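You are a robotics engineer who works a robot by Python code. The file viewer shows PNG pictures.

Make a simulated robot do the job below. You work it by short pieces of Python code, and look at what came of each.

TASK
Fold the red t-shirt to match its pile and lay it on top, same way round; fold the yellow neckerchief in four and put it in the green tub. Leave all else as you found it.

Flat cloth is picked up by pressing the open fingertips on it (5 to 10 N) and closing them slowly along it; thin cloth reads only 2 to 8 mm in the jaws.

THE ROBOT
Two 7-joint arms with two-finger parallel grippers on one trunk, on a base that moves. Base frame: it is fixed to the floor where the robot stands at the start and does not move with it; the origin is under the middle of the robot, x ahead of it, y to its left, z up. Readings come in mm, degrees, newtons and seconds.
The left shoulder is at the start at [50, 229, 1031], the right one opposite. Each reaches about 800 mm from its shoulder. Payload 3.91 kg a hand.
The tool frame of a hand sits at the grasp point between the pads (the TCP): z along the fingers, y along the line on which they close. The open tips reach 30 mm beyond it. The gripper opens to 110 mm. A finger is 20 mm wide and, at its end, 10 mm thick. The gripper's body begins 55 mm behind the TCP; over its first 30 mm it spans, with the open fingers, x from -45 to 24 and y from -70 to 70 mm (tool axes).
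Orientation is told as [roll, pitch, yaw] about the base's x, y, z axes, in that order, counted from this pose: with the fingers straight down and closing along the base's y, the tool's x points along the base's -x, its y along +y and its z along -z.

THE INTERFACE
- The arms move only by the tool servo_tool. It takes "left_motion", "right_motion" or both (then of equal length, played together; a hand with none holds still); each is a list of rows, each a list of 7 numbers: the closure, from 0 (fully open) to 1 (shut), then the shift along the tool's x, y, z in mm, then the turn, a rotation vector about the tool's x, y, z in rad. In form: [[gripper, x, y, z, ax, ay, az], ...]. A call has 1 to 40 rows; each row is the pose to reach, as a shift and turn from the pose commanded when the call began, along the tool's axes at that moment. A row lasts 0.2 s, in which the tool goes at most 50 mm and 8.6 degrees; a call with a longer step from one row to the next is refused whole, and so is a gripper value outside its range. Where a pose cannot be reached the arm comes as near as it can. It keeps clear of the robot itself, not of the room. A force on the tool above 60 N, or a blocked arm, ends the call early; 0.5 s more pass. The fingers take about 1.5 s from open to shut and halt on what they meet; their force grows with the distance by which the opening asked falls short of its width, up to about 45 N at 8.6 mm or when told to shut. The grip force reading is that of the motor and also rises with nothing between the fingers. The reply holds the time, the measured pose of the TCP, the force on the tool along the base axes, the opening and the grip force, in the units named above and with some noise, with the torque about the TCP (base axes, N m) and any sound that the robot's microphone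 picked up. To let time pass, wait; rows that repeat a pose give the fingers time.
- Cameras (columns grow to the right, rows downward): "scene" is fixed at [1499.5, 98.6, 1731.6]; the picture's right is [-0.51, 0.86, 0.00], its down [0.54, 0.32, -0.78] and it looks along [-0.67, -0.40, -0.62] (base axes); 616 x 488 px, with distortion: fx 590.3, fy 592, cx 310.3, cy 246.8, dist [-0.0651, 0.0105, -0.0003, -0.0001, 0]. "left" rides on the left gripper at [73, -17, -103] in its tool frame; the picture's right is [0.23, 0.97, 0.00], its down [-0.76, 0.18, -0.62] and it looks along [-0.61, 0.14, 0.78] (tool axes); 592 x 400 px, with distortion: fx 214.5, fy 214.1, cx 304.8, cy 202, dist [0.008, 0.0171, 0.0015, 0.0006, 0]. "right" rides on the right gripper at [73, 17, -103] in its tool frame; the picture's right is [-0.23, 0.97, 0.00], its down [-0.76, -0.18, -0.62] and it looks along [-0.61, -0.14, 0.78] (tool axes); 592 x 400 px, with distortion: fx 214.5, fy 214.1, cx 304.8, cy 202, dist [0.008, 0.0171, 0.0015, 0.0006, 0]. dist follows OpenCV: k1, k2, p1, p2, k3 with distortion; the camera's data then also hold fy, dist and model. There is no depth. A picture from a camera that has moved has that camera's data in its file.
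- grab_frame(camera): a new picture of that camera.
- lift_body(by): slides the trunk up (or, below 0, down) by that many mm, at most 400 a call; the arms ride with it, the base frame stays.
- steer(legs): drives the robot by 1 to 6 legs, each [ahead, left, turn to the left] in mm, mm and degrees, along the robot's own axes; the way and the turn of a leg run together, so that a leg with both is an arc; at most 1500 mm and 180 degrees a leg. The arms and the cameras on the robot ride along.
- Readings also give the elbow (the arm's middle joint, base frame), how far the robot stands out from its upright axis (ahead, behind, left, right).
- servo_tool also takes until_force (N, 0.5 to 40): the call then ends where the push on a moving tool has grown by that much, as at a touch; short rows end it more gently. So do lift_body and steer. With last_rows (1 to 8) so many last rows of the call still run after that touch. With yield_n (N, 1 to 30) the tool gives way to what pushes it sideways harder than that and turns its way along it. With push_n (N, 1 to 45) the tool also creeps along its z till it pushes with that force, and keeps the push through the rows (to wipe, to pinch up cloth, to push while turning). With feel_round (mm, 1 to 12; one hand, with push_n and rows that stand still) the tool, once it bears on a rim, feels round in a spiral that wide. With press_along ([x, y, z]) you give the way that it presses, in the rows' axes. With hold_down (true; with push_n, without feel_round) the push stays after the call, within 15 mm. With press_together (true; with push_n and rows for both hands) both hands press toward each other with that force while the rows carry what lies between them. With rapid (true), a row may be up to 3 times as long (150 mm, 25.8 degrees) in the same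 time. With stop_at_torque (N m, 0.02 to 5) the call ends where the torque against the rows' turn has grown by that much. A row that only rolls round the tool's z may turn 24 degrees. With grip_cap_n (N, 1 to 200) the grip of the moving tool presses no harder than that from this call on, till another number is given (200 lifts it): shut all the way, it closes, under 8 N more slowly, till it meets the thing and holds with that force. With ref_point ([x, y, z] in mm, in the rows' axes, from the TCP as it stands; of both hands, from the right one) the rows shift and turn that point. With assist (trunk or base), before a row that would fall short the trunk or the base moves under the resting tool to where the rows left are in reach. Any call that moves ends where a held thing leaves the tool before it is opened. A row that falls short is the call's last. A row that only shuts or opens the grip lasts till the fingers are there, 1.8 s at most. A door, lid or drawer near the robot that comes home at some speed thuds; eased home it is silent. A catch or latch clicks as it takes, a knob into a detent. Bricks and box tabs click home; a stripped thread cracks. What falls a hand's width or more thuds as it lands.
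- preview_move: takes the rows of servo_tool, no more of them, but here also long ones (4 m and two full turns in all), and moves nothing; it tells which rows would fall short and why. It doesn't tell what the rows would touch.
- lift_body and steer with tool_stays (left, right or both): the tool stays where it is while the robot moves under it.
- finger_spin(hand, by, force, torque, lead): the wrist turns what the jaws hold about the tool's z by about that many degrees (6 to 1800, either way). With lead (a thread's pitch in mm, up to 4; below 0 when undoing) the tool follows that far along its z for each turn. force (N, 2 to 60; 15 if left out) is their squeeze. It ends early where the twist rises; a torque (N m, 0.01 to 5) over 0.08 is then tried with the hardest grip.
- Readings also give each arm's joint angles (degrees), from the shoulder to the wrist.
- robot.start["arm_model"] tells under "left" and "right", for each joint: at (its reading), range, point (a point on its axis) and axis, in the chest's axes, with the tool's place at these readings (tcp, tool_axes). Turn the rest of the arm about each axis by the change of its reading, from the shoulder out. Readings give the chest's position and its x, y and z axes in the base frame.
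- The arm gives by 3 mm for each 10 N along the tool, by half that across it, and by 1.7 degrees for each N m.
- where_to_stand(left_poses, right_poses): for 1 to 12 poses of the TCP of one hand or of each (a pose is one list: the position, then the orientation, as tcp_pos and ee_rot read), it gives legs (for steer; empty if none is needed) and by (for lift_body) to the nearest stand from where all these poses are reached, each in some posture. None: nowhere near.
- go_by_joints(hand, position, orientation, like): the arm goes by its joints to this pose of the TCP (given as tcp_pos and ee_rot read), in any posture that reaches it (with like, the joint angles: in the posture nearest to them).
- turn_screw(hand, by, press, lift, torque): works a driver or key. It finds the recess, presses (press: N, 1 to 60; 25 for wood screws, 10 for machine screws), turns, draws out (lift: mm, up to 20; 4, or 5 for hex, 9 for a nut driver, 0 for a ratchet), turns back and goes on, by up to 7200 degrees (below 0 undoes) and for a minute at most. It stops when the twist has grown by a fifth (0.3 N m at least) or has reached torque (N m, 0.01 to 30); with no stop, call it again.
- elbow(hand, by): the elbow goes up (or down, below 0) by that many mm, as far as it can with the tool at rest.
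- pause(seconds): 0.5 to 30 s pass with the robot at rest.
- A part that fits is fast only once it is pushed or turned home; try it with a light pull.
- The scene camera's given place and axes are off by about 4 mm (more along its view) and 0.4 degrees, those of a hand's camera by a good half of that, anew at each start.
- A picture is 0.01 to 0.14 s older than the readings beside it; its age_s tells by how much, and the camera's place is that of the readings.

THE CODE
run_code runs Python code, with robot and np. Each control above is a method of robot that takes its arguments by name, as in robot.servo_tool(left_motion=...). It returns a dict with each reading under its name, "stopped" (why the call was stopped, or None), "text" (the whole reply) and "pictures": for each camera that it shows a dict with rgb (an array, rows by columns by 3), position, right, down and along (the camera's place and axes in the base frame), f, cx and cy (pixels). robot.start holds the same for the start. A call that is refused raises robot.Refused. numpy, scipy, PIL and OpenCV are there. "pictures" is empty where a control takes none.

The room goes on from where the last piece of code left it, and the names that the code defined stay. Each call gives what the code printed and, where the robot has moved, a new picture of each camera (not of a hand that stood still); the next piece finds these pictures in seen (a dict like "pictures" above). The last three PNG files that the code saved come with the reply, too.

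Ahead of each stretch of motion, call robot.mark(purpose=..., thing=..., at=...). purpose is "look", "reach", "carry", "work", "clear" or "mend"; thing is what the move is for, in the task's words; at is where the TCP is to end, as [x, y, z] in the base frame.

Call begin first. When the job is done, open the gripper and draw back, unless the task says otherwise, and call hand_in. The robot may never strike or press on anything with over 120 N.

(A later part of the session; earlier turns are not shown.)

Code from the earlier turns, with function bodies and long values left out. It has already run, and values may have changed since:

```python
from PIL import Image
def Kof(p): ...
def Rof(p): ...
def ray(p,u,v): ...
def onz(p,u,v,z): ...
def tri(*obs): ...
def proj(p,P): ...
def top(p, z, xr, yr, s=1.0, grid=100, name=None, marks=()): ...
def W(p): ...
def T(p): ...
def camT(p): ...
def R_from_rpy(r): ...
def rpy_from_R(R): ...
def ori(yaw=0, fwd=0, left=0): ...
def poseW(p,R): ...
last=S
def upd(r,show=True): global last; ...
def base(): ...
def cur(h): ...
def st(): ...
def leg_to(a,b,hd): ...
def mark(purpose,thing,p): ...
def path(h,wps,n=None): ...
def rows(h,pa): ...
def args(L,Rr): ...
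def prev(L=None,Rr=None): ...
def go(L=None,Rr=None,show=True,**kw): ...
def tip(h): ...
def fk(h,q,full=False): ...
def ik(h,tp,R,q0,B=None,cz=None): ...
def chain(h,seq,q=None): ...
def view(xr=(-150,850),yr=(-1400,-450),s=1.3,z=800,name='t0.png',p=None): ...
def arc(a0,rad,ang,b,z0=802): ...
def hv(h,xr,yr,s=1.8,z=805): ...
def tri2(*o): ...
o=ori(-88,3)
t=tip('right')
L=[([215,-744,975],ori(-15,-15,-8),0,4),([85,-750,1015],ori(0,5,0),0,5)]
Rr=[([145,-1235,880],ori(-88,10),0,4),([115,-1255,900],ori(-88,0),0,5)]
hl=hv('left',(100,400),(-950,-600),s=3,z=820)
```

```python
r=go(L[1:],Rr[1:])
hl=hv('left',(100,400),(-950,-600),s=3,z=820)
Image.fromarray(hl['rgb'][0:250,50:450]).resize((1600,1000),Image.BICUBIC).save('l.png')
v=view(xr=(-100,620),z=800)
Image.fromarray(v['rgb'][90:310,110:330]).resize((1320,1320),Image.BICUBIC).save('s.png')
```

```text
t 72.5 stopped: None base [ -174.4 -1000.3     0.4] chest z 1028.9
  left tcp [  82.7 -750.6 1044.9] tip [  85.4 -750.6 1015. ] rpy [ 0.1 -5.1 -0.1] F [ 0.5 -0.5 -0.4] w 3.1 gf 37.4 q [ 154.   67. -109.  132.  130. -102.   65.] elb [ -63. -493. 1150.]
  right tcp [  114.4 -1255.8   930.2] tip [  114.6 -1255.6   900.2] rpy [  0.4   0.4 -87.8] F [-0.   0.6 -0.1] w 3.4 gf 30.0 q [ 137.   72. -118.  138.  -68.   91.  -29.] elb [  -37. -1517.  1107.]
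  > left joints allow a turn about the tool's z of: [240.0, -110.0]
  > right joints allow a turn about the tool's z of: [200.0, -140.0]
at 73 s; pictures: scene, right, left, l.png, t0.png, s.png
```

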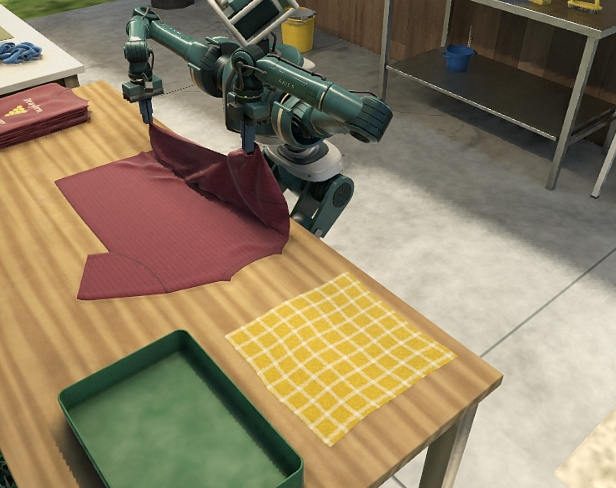

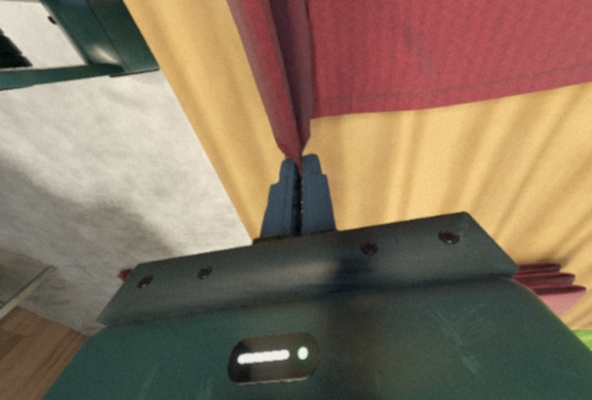

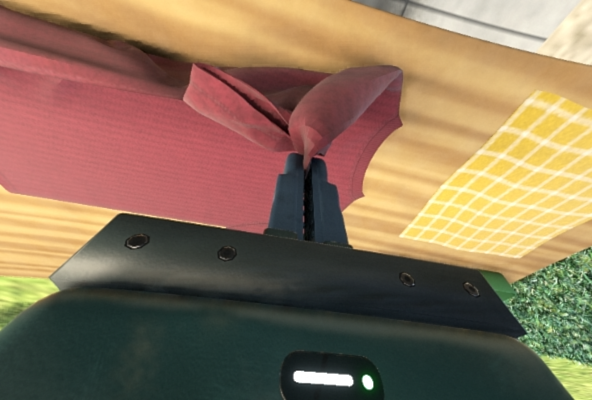

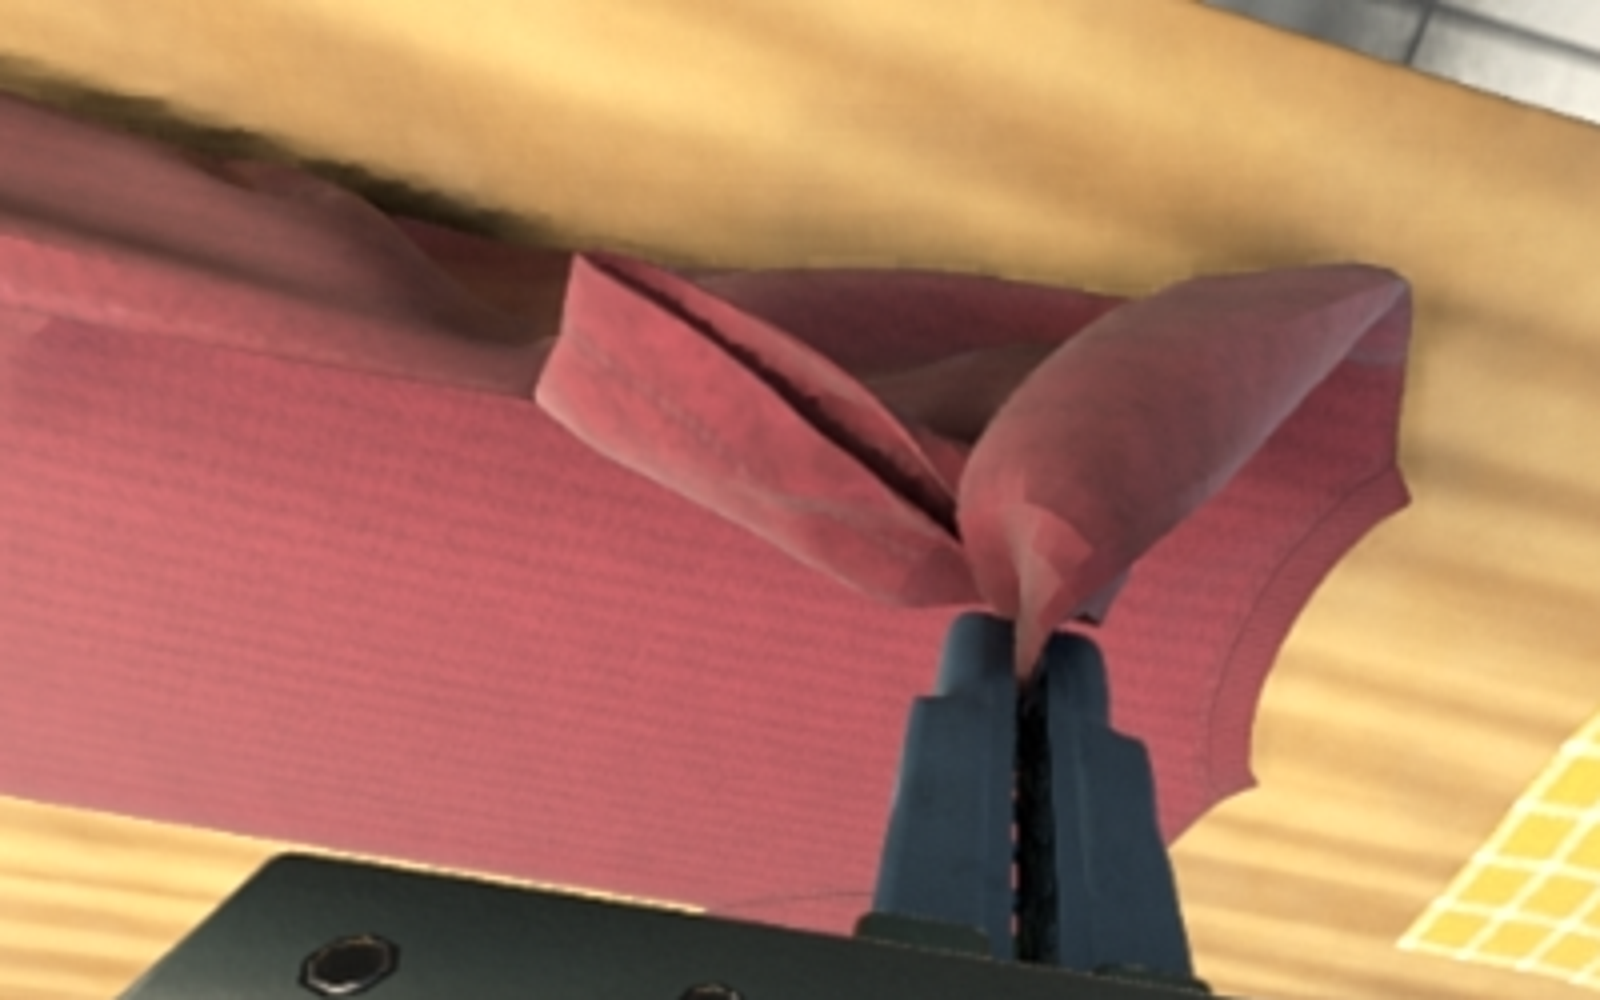

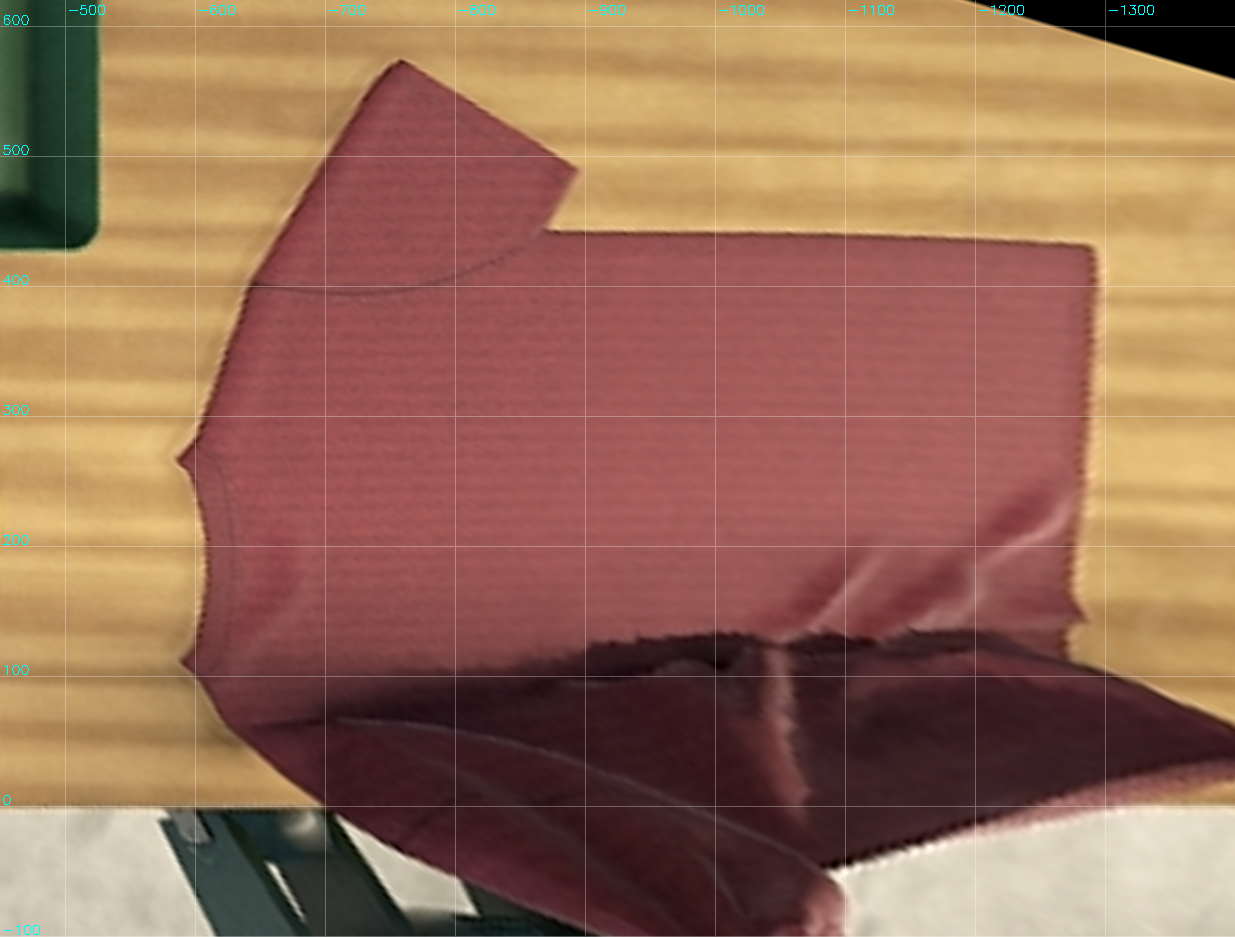

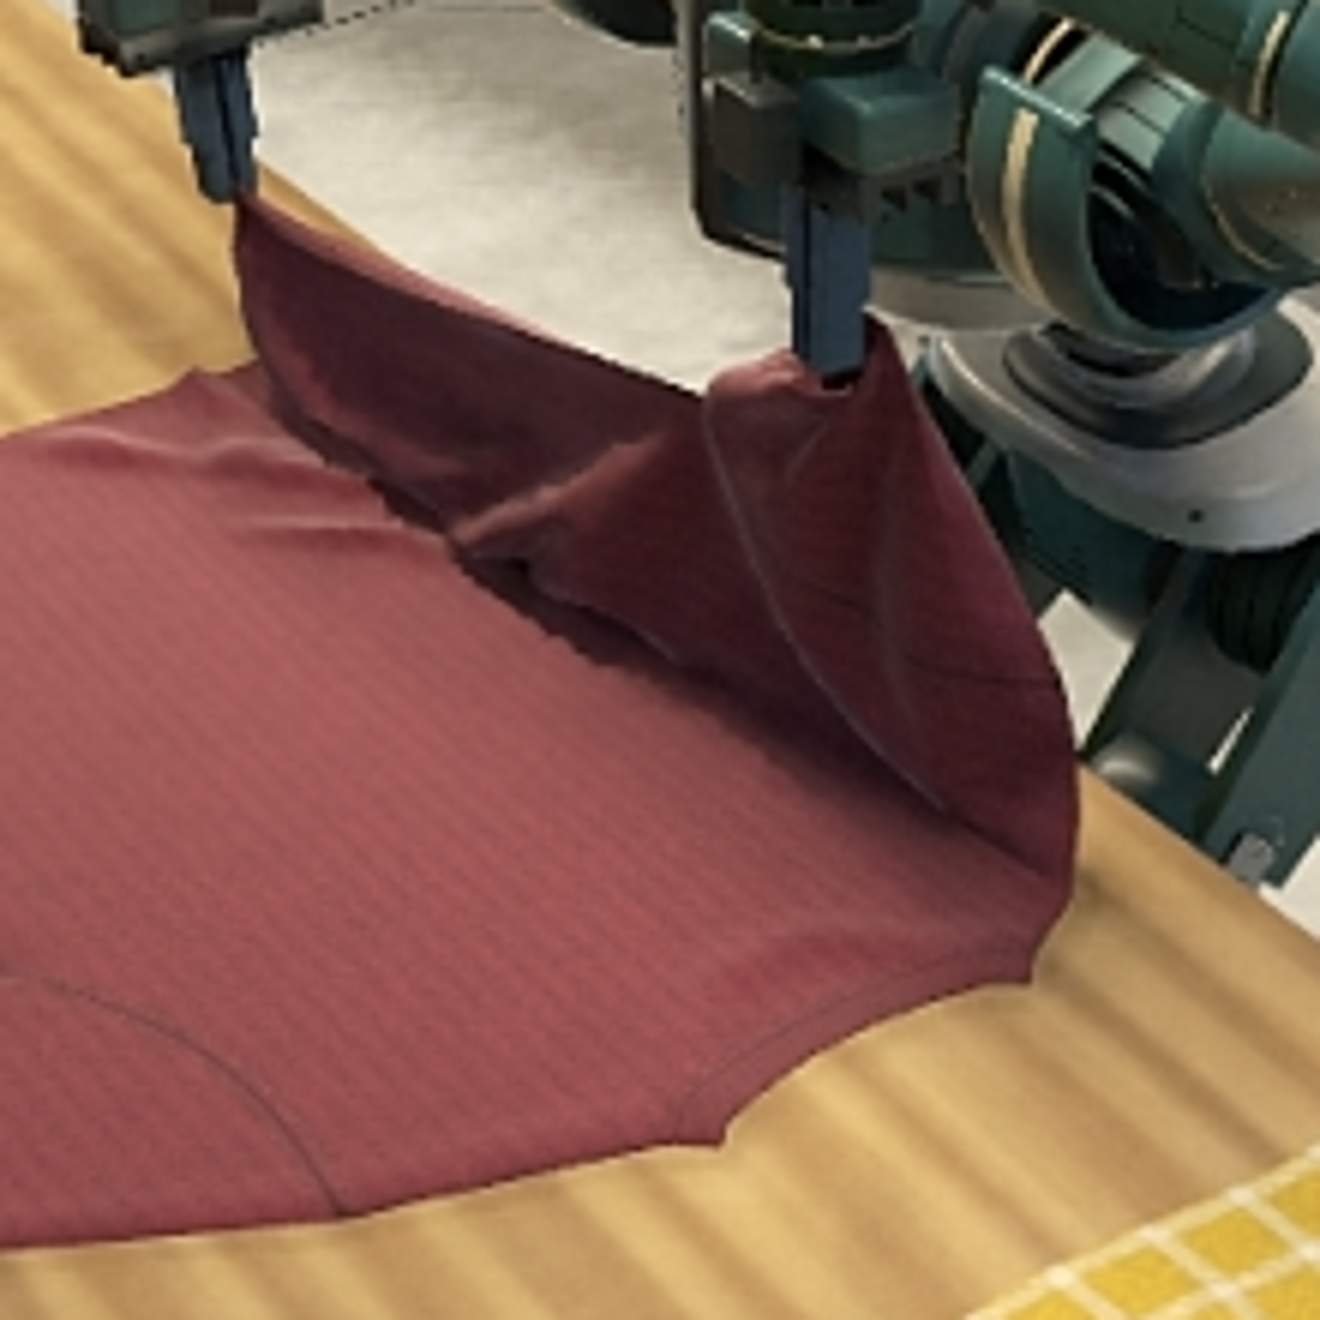

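```python
mark('mend','red t-shirt',[-150,-750,930])
r=upd(robot.steer(legs=[leg_to(-425,-1000,0.4)],tool_stays='both'))
L=[([-30,-750,990],ori(-45,3),0,6),([-148,-750,900],ori(-90,0),0,6)]
Rr=[([40,-1262,888],ori(-88,15),0,6),([-35,-1266,845],ori(-88,25),0,6)]
prev(L,Rr)
```

```text
t 79.0 stopped: None base [-425.1 -999.8    0.1] chest z 1029.3
  left tcp [  83.5 -749.9 1045.5] tip [  86.1 -750.  1015.6] rpy [-0.2 -4.9  0.1] F [ 0.2 -0.7 -0.4] w 3.1 gf 37.9 q [ 130.   40. -114.   81.  116.  -94.   36.] elb [-180. -587. 1183.]
  right tcp [  115.3 -1254.5   929.6] tip [  115.5 -1254.4   899.6] rpy [  0.4   0.2 -87.9] F [ 0.1  0.9 -0.2] w 3.4 gf 30.1 q [ 117.   39. -117.   79.  -68.   85.  -58.] elb [ -143. -1409.  1136.]
left_motion 12 max step 27.9 7.5
right_motion 12 max step 16.6 2.4
every row is in reach
at 79 s; pictures: scene
```

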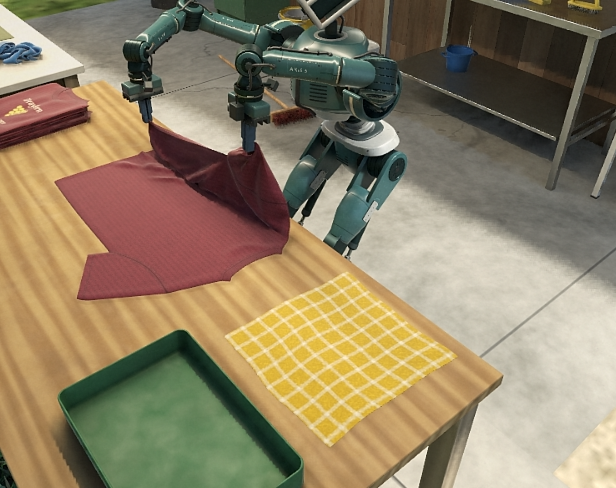

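```python
Rr=[([36,-1262,888],ori(-88,15),0,6),([-42,-1266,845],ori(-88,25),0,6)]
r=go(L,Rr)
v=view(xr=(-250,620),z=800)
Image.fromarray(v['rgb'][90:310,130:350]).resize((1100,1100),Image.BICUBIC).save('s.png')
```

```text
t 82.3 stopped: None base [-425.1 -999.8    0.1] chest z 1029.5
  left tcp [-148.4 -750.6  929.7] tip [-148.4 -750.5  899.7] rpy [ -0.1   0.1 -90.2] F [ 0.5 -1.  -0.3] w 3.1 gf 37.6 q [ 128.   71. -108.  140.  112.  -93.  -23.] elb [-284. -483. 1096.]
  right tcp [  -54.9 -1265.6   872.1] tip [  -42.2 -1265.6   844.9] rpy [ 24.9  -0.9 -88.3] F [-0.2  1.4  0.1] w 3.4 gf 29.9 q [ 124.   75. -122.  141. -108.   74.  -24.] elb [ -285. -1524.  1074.]
  > left joints allow a turn about the tool's z of: [150.0, -200.0]
  > right joints allow a turn about the tool's z of: [190.0, -150.0]
at 83 s; pictures: scene, right, left, t0.png, s.png
```

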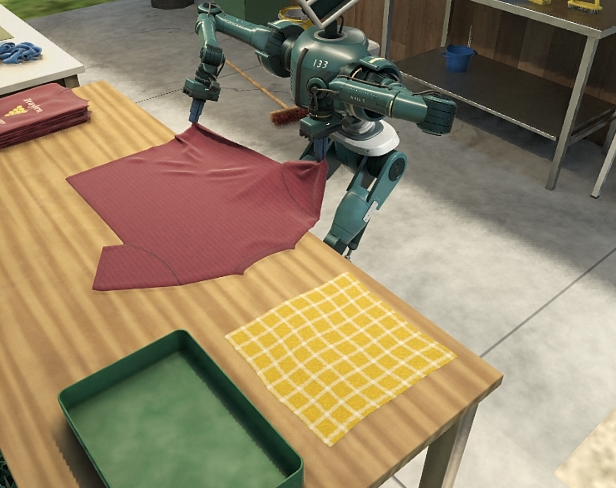

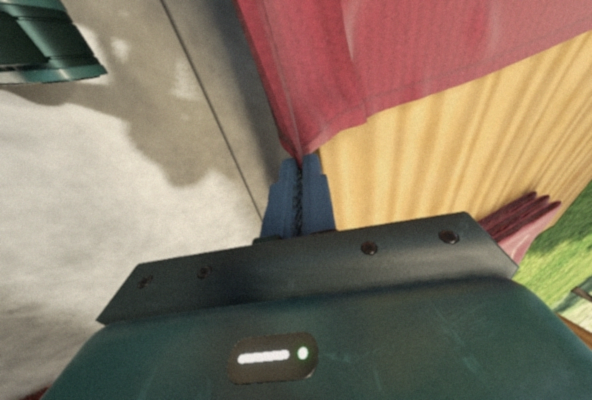

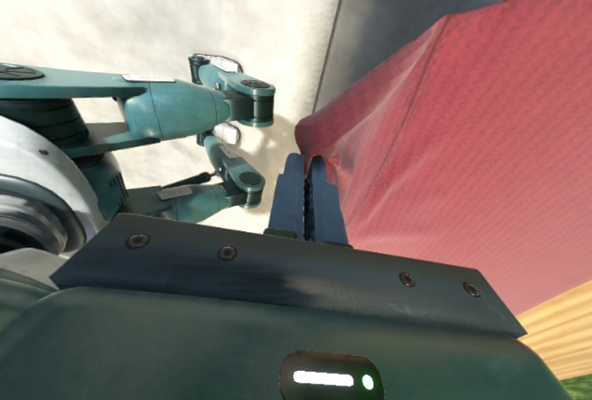

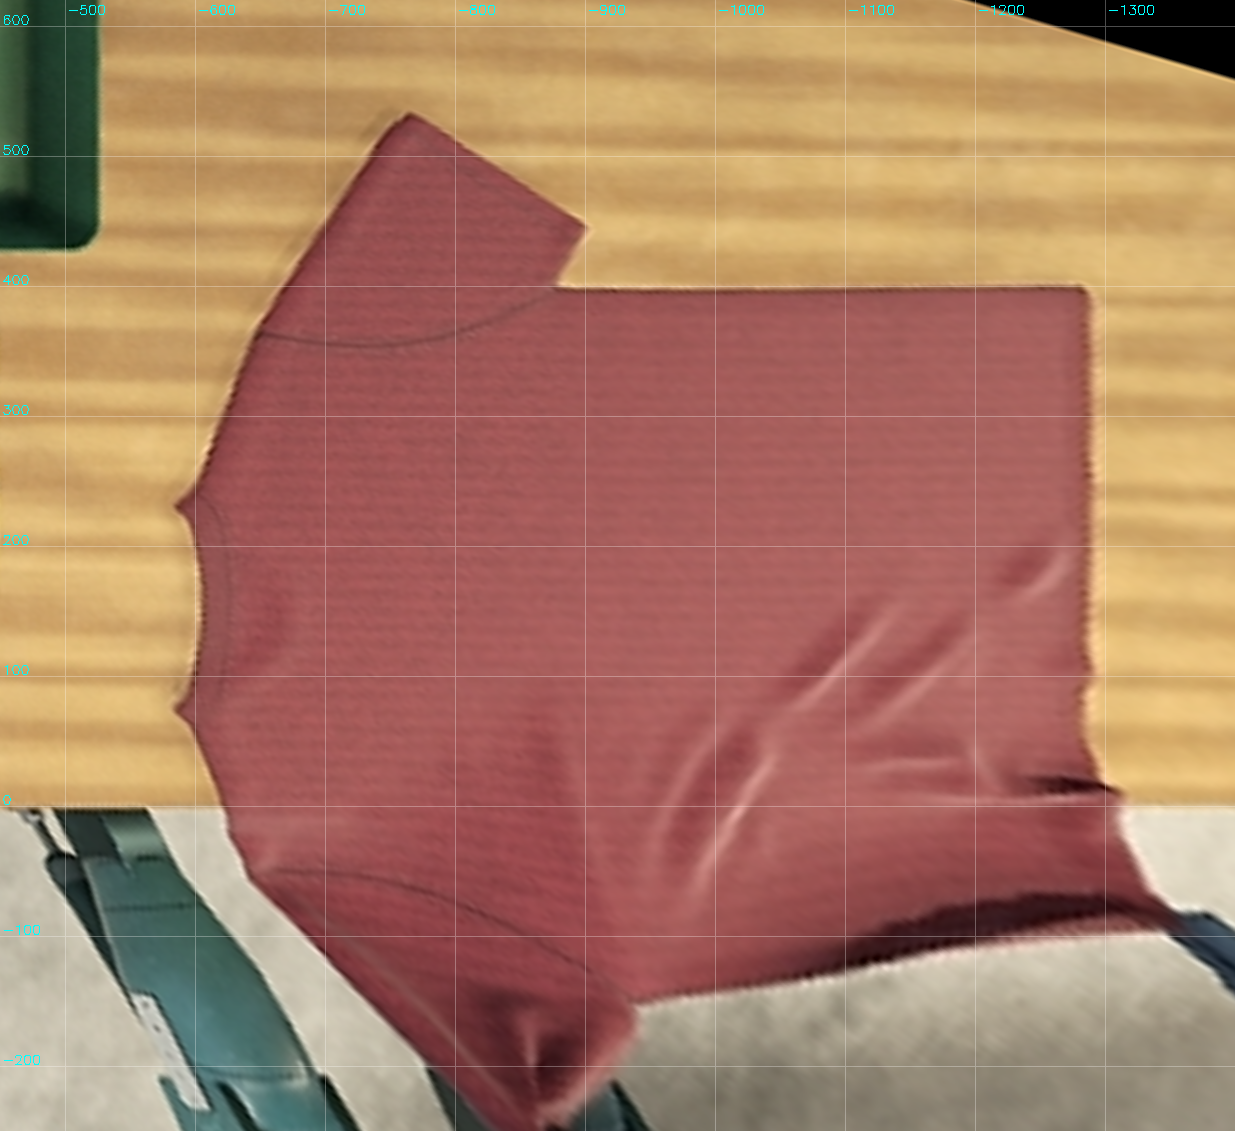

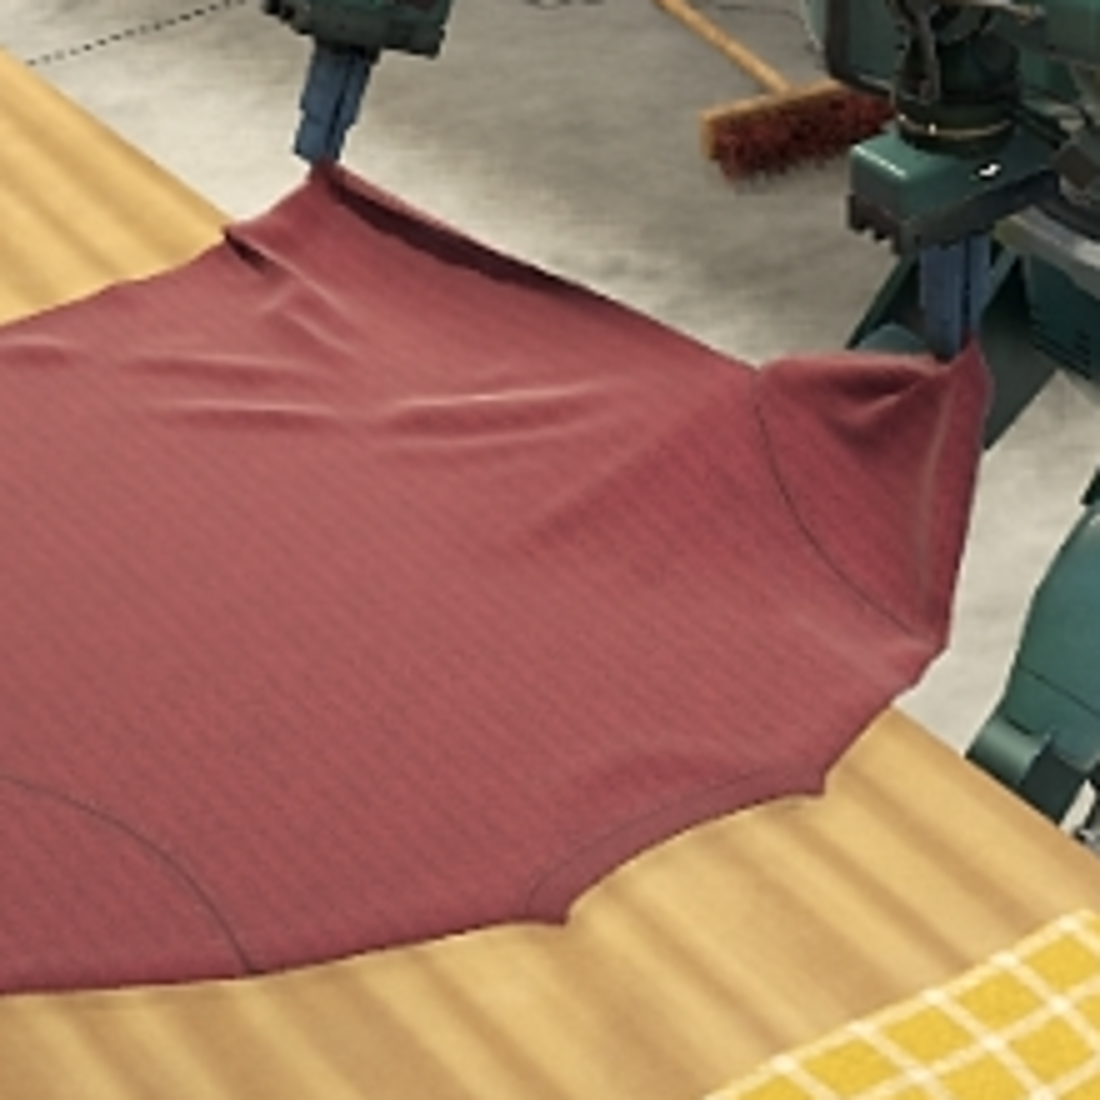

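```python
mark('work','red t-shirt',[225,-765,850])
L=[([-75,-762,918],ori(-90,-4),0,3),([10,-766,928],ori(-90,-12),0,3),([100,-766,908],ori(-90,-22),0,4)]
Rr=[([-10,-1262,852],ori(-88,8),0,3),([18,-1260,853],ori(-88,-12),0,3),([48,-1260,845],ori(-88,-38),0,4)]
prev(L,Rr)
q=chain('right',[(Rr[-1][0],Rr[-1][1]),(Rr[-1][0],Rr[-1][1],[-190,-1000,0])])
r=go(L,Rr)
v=view(xr=(-150,620),z=805)
```

```text
left_motion 10 max step 31.1 2.7
right_motion 10 max step 14.7 6.7
every row is in reach
right [   48 -1260   845] err 0.0 [ 101.   27. -118.   54.  -53.  113.  -68.] elb [  -94. -1354.  1075.]
right [   48 -1260   845] err 0.0 [ 112.   62. -118.  123.  -54.   99.  -36.] elb [   11. -1496.  1081.]
t 85.1 stopped: None base [-425.1 -999.8    0.1] chest z 1029.3
  left tcp [ 111.1 -765.5  936.8] tip [  99.9 -765.6  909. ] rpy [-22.   -0.1 -89.8] F [-0.7 -0.8 -0.2] w 3.1 gf 38.0 q [ 107.   24. -111.   52.  120. -109.  -64.] elb [ -99. -659. 1109.]
  right tcp [   66.7 -1259.8   869.4] tip [   48.2 -1259.8   845.8] rpy [-38.    1.4 -88.1] F [-0.   0.6 -0.5] w 3.4 gf 29.7 q [ 102.   28. -119.   55.  -53.  112.  -68.] elb [  -95. -1356.  1077.]
  > left joints allow a turn about the tool's z of: [110.0, -240.0]
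  > right joints allow a turn about the tool's z of: [250.0, -100.0]
at 86 s; pictures: scene, right, left, t0.png
```

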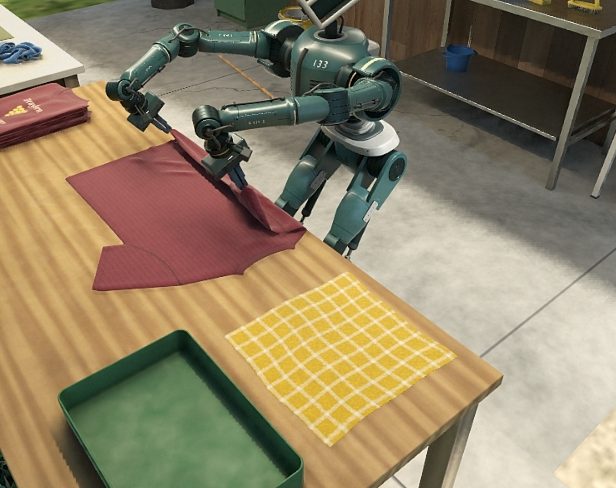

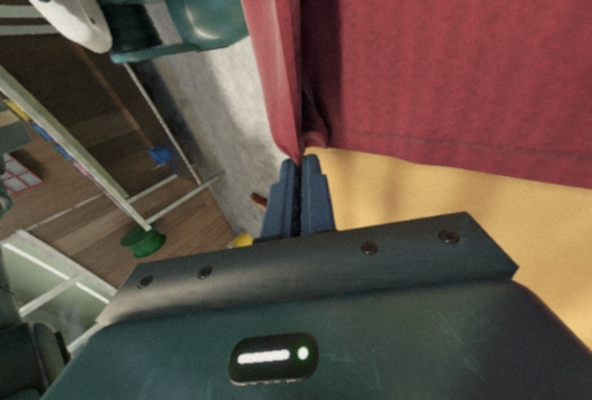

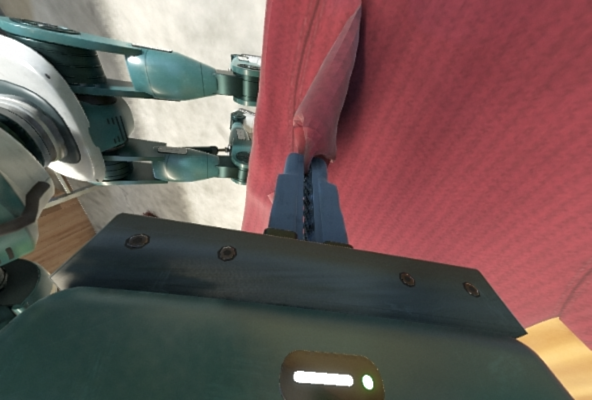

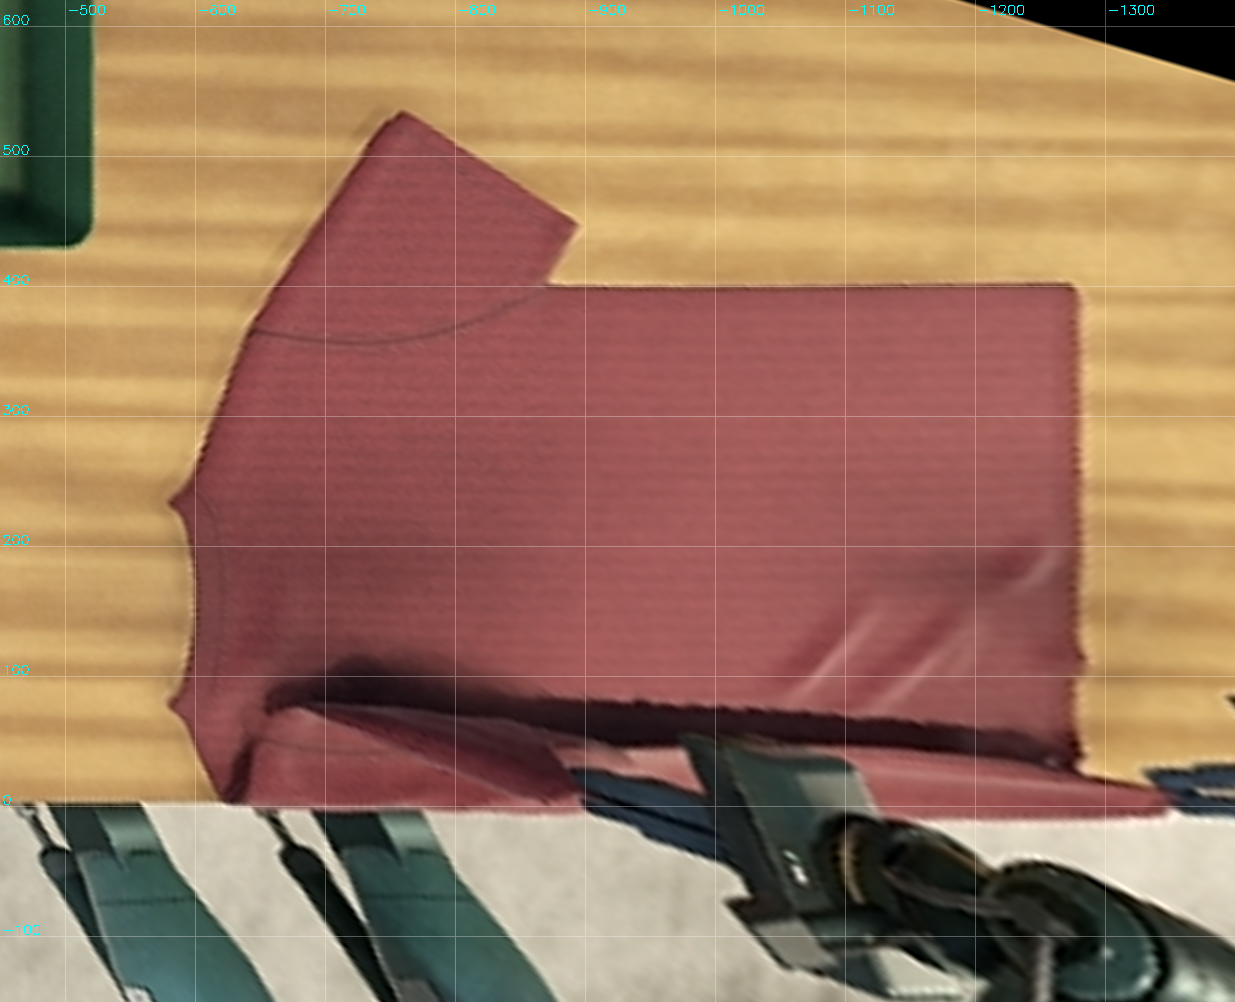

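```python
r=upd(robot.steer(legs=[leg_to(-190,-1000,0.1)],tool_stays='both'),False)
L=[([150,-765,878],ori(-90,-36),0,3),([192,-765,838],ori(-90,-48),0,4)]
Rr=[([58,-1260,836],ori(-88,-40),0,3),([68,-1260,826],ori(-88,-42),0,4)]
prev(L,Rr);r=go(L,Rr)
v=view(xr=(-100,560),z=805)
hl=hv('left',(-50,350),(-1100,-520));hr=hv('right',(-50,350),(-1400,-900))
```

```text
left_motion 7 max step 24.1 4.7
right_motion 7 max step 5.5 0.7
every row is in reach
t 93.4 stopped: None base [ -191.8 -1000.7     0.5] chest z 1029.4
  left tcp [ 213.5 -764.9  858.2] tip [ 191.3 -765.   838. ] rpy [-47.8  -0.1 -89.9] F [-1.6 -1.3 -0.4] w 3.1 gf 37.6 q [ 100.   36. -115.   78.  132. -111.  -51.] elb [ 115. -602. 1068.]
  right tcp [   87.8 -1260.    848.1] tip [   67.7 -1260.    825.8] rpy [-42.    1.2 -88.5] F [ 0.1  0.3 -0.4] w 3.4 gf 29.9 q [ 112.   57. -125.  116.  -53.   97.  -41.] elb [   34. -1479.  1087.]
  > left joints allow a turn about the tool's z of: [120.0, -230.0]
  > right joints allow a turn about the tool's z of: [220.0, -140.0]
at 94 s; pictures: scene, right, left, t0.png, l.png, r.png
```

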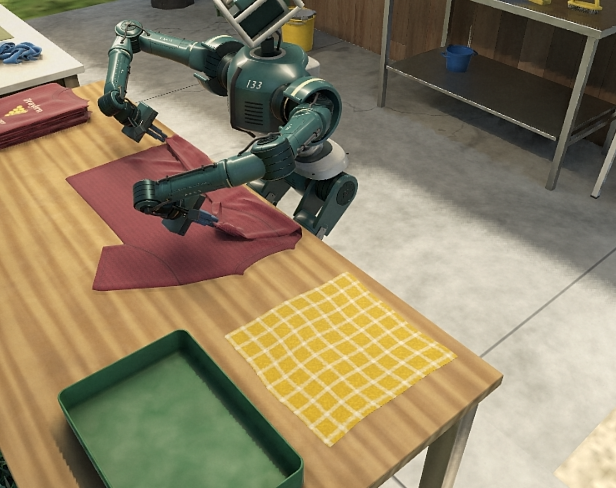

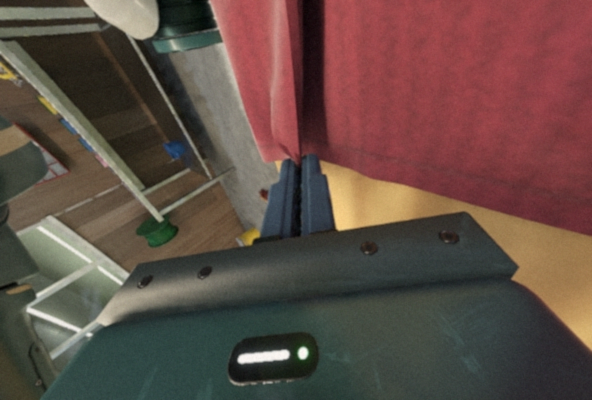

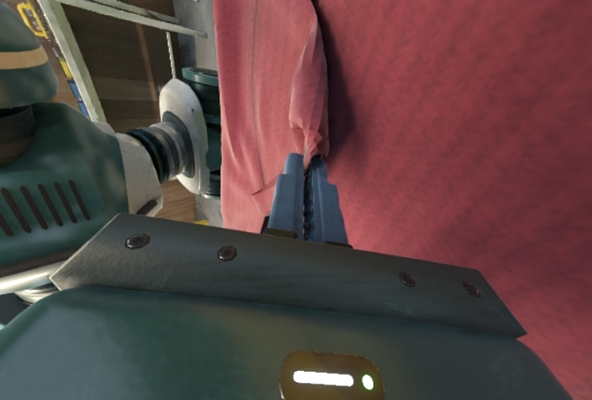

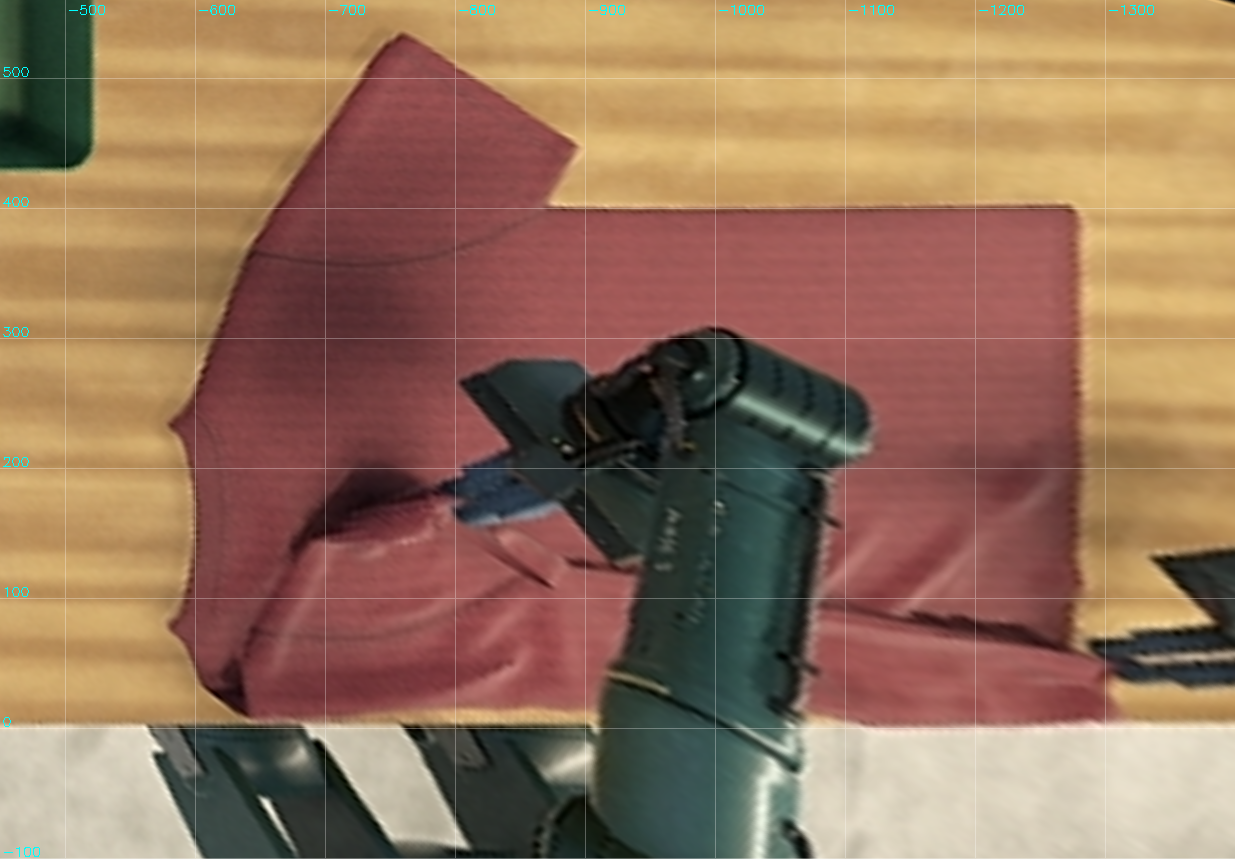

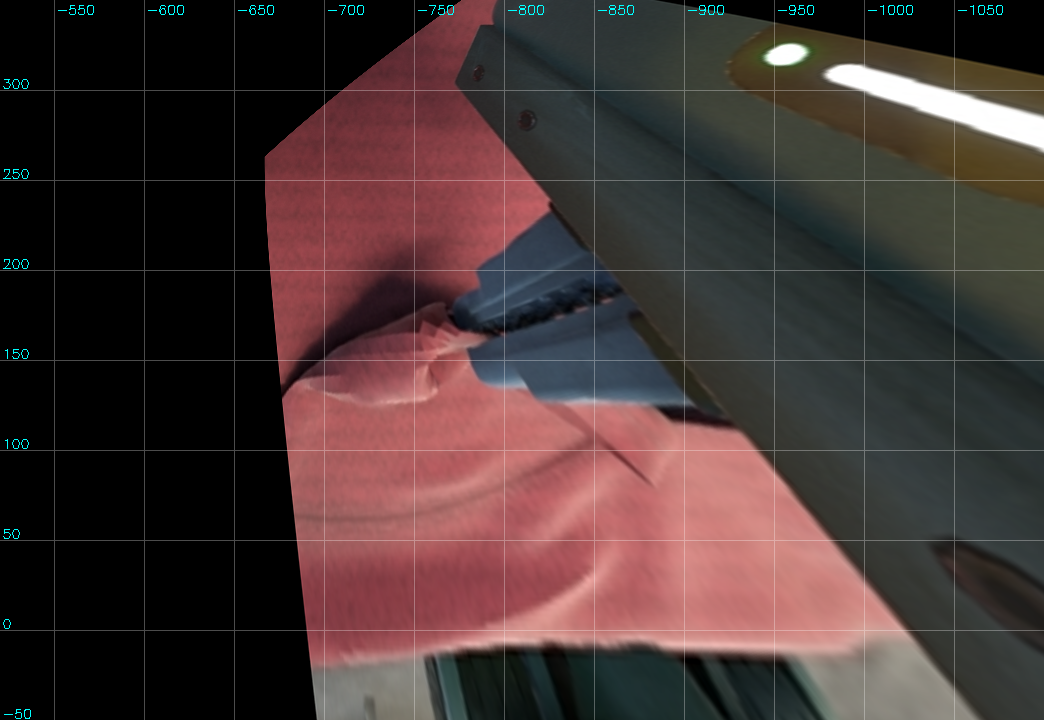

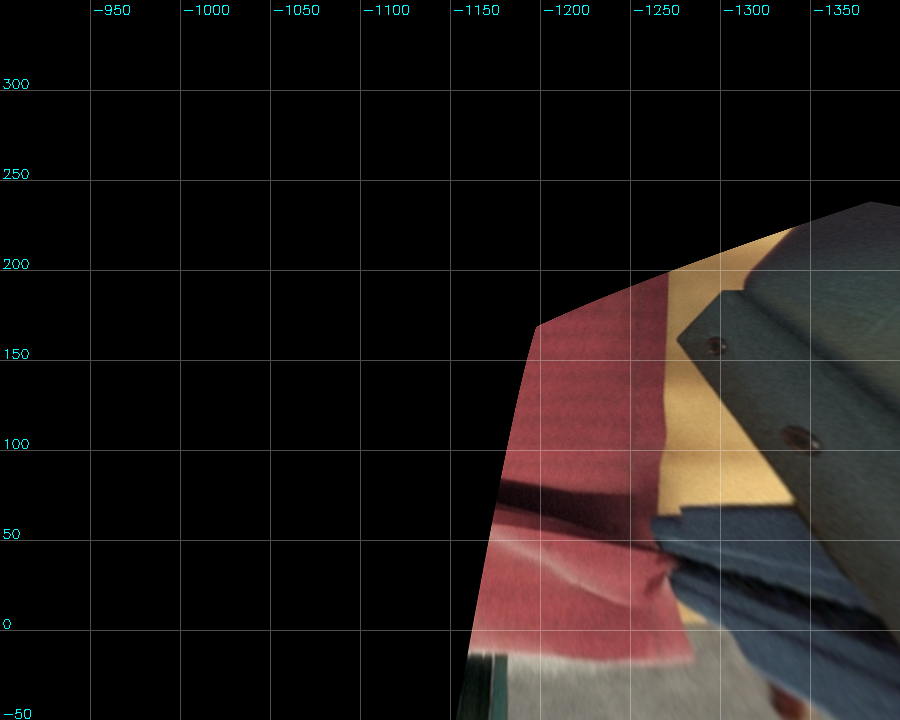

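```python
r=go([([197,-768,828],ori(-90,-48),0,2)],[([85,-1260,822],ori(-88,-42),0,2)],show=False)
mark('clear','red t-shirt',[290,-765,920])
L=[([199,-768,832],ori(-90,-48),26,3),([235,-767,848],ori(-90,-40),30,3),([290,-765,890],ori(-90,-15),34,4)]
Rr=[([87,-1260,825],ori(-88,-42),26,3),([125,-1260,842],ori(-88,-35),30,3),([180,-1258,885],ori(-88,-12),34,4)]
r=go(L,Rr)
v=view(xr=(-100,560),z=805)
hl=hv('left',(-50,350),(-1100,-520));hr=hv('right',(-50,350),(-1400,-900))
```

```text
t 97.2 stopped: None base [ -191.8 -1000.8     0.5] chest z 1029.5
  left tcp [ 297.3 -765.8  919.2] tip [ 289.5 -765.8  890.2] rpy [-15.1   0.  -90.4] F [-0.4 -0.3 -0.1] w 34.7 gf 0.0 q [ 112.   37. -112.   79.  118.  -98.  -52.] elb [  99. -597. 1120.]
  right tcp [  185.6 -1258.6   914.7] tip [  179.3 -1258.4   885.4] rpy [-12.1   0.8 -88.3] F [ 0.1 -0.1 -0.1] w 35.0 gf 0.1 q [ 123.   57. -117.  112.  -64.   92.  -42.] elb [   20. -1479.  1121.]
  > left joints allow a turn about the tool's z of: [120.0, -230.0]
  > right joints allow a turn about the tool's z of: [220.0, -130.0]
at 97 s; pictures: scene, right, left, t0.png, l.png, r.png
```

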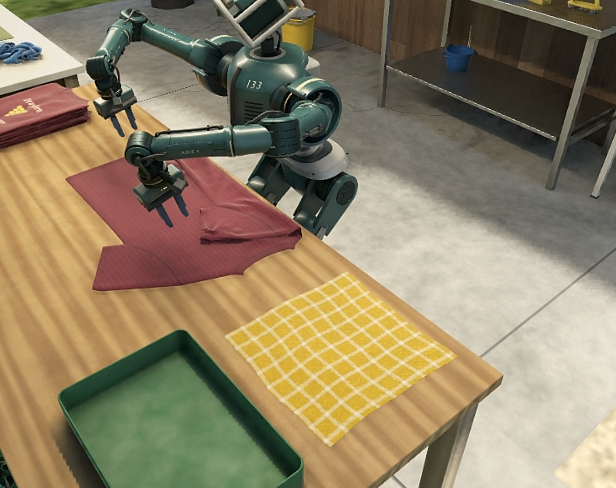

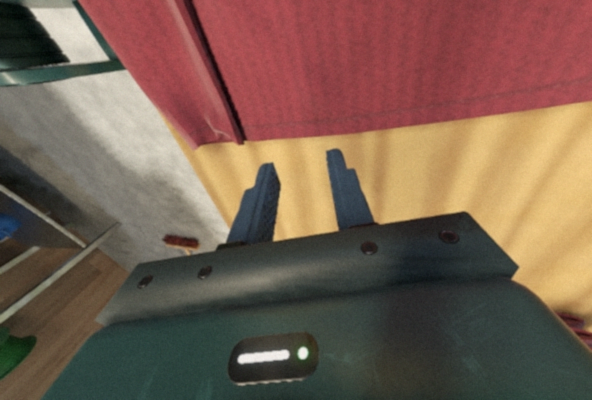

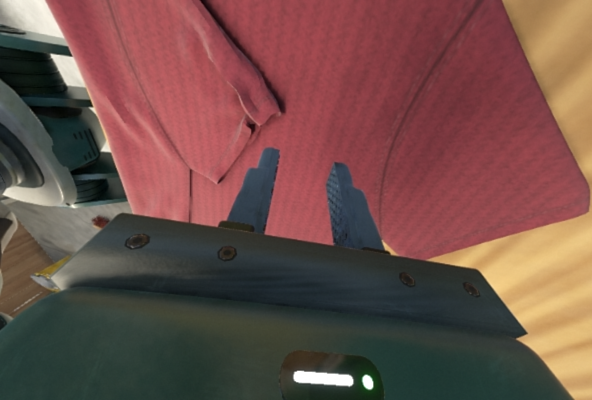

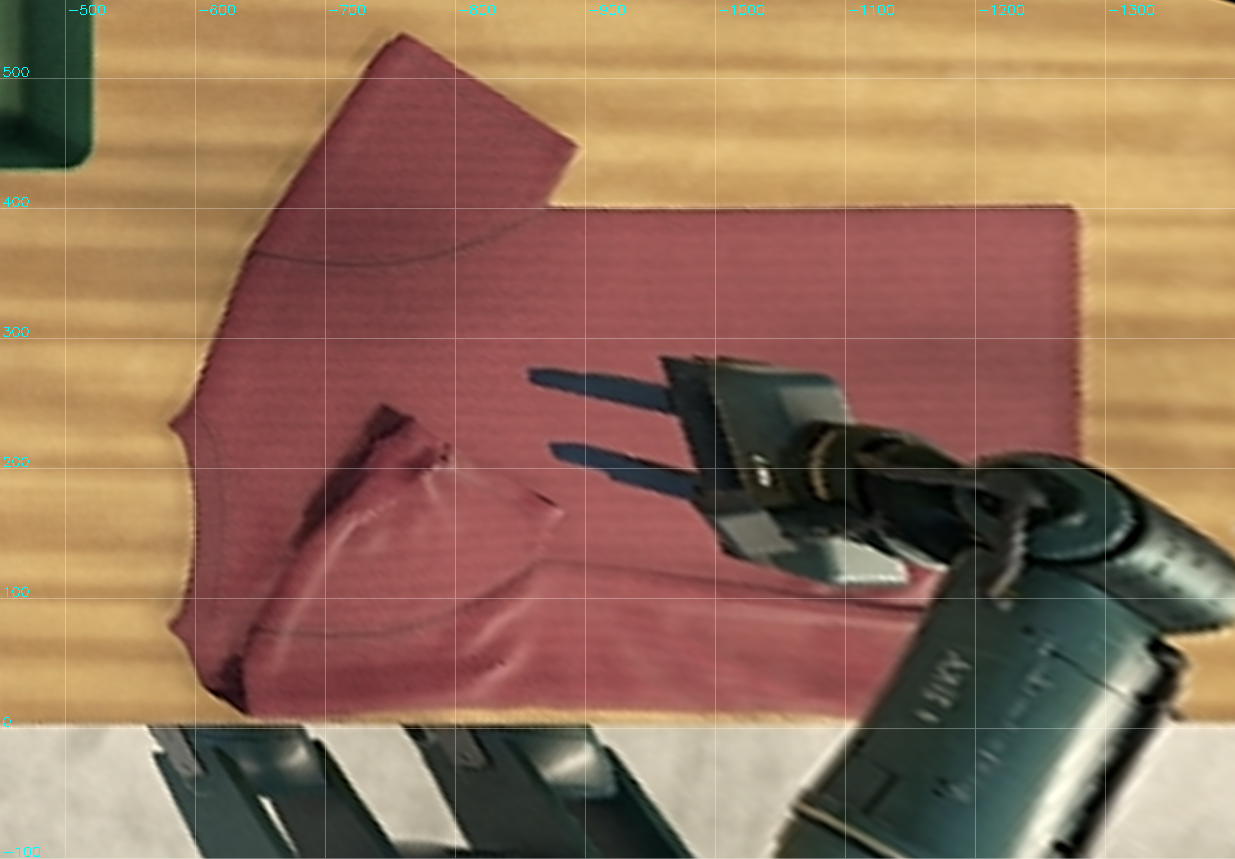

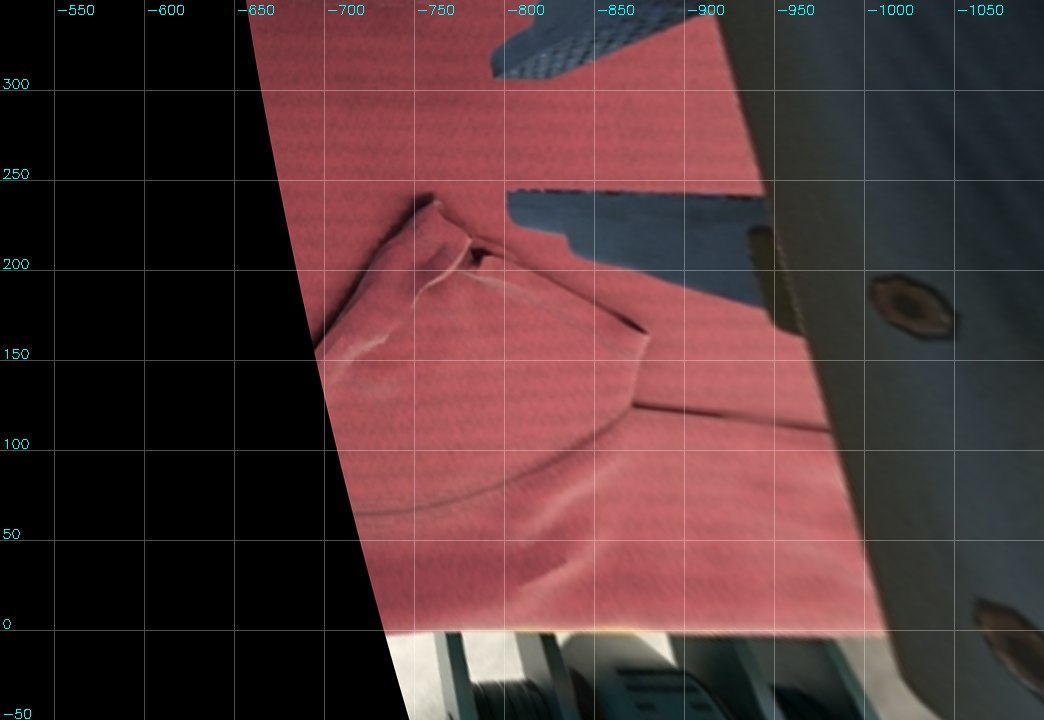

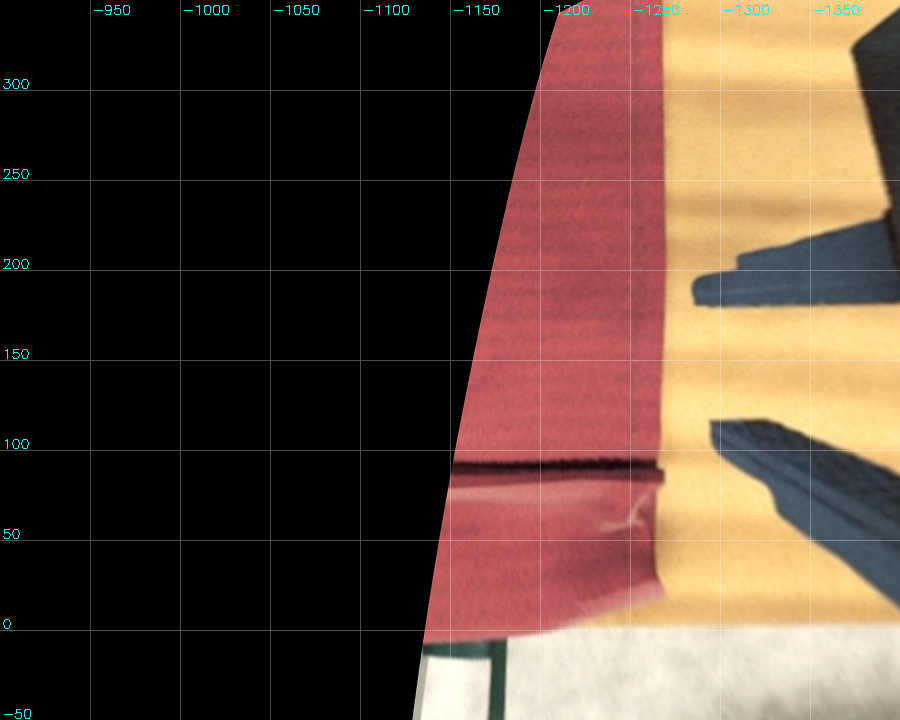

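```python
oL=ori(-124,28*0.56,28*0.83);oR=ori(-90,0)
L=[([420,-758,875],ori(-112,8,14),36,5),([503,-752,826],oL,36,5)]
Rr=[([300,-1256,870],ori(-90,-4),36,5),([369,-1255,818],oR,36,5)]
prev(L,Rr)
chain('left',[([503,-752,805],oL)])
```

```text
left_motion 10 max step 28.0 6.6
right_motion 10 max step 27.7 1.7
every row is in reach
left [ 503 -752  805] err 0.0 [  95.    7. -120.   33.   89.  -74.  -96.] elb [ 165. -748. 1047.]
at 97 s; pictures: scene
```

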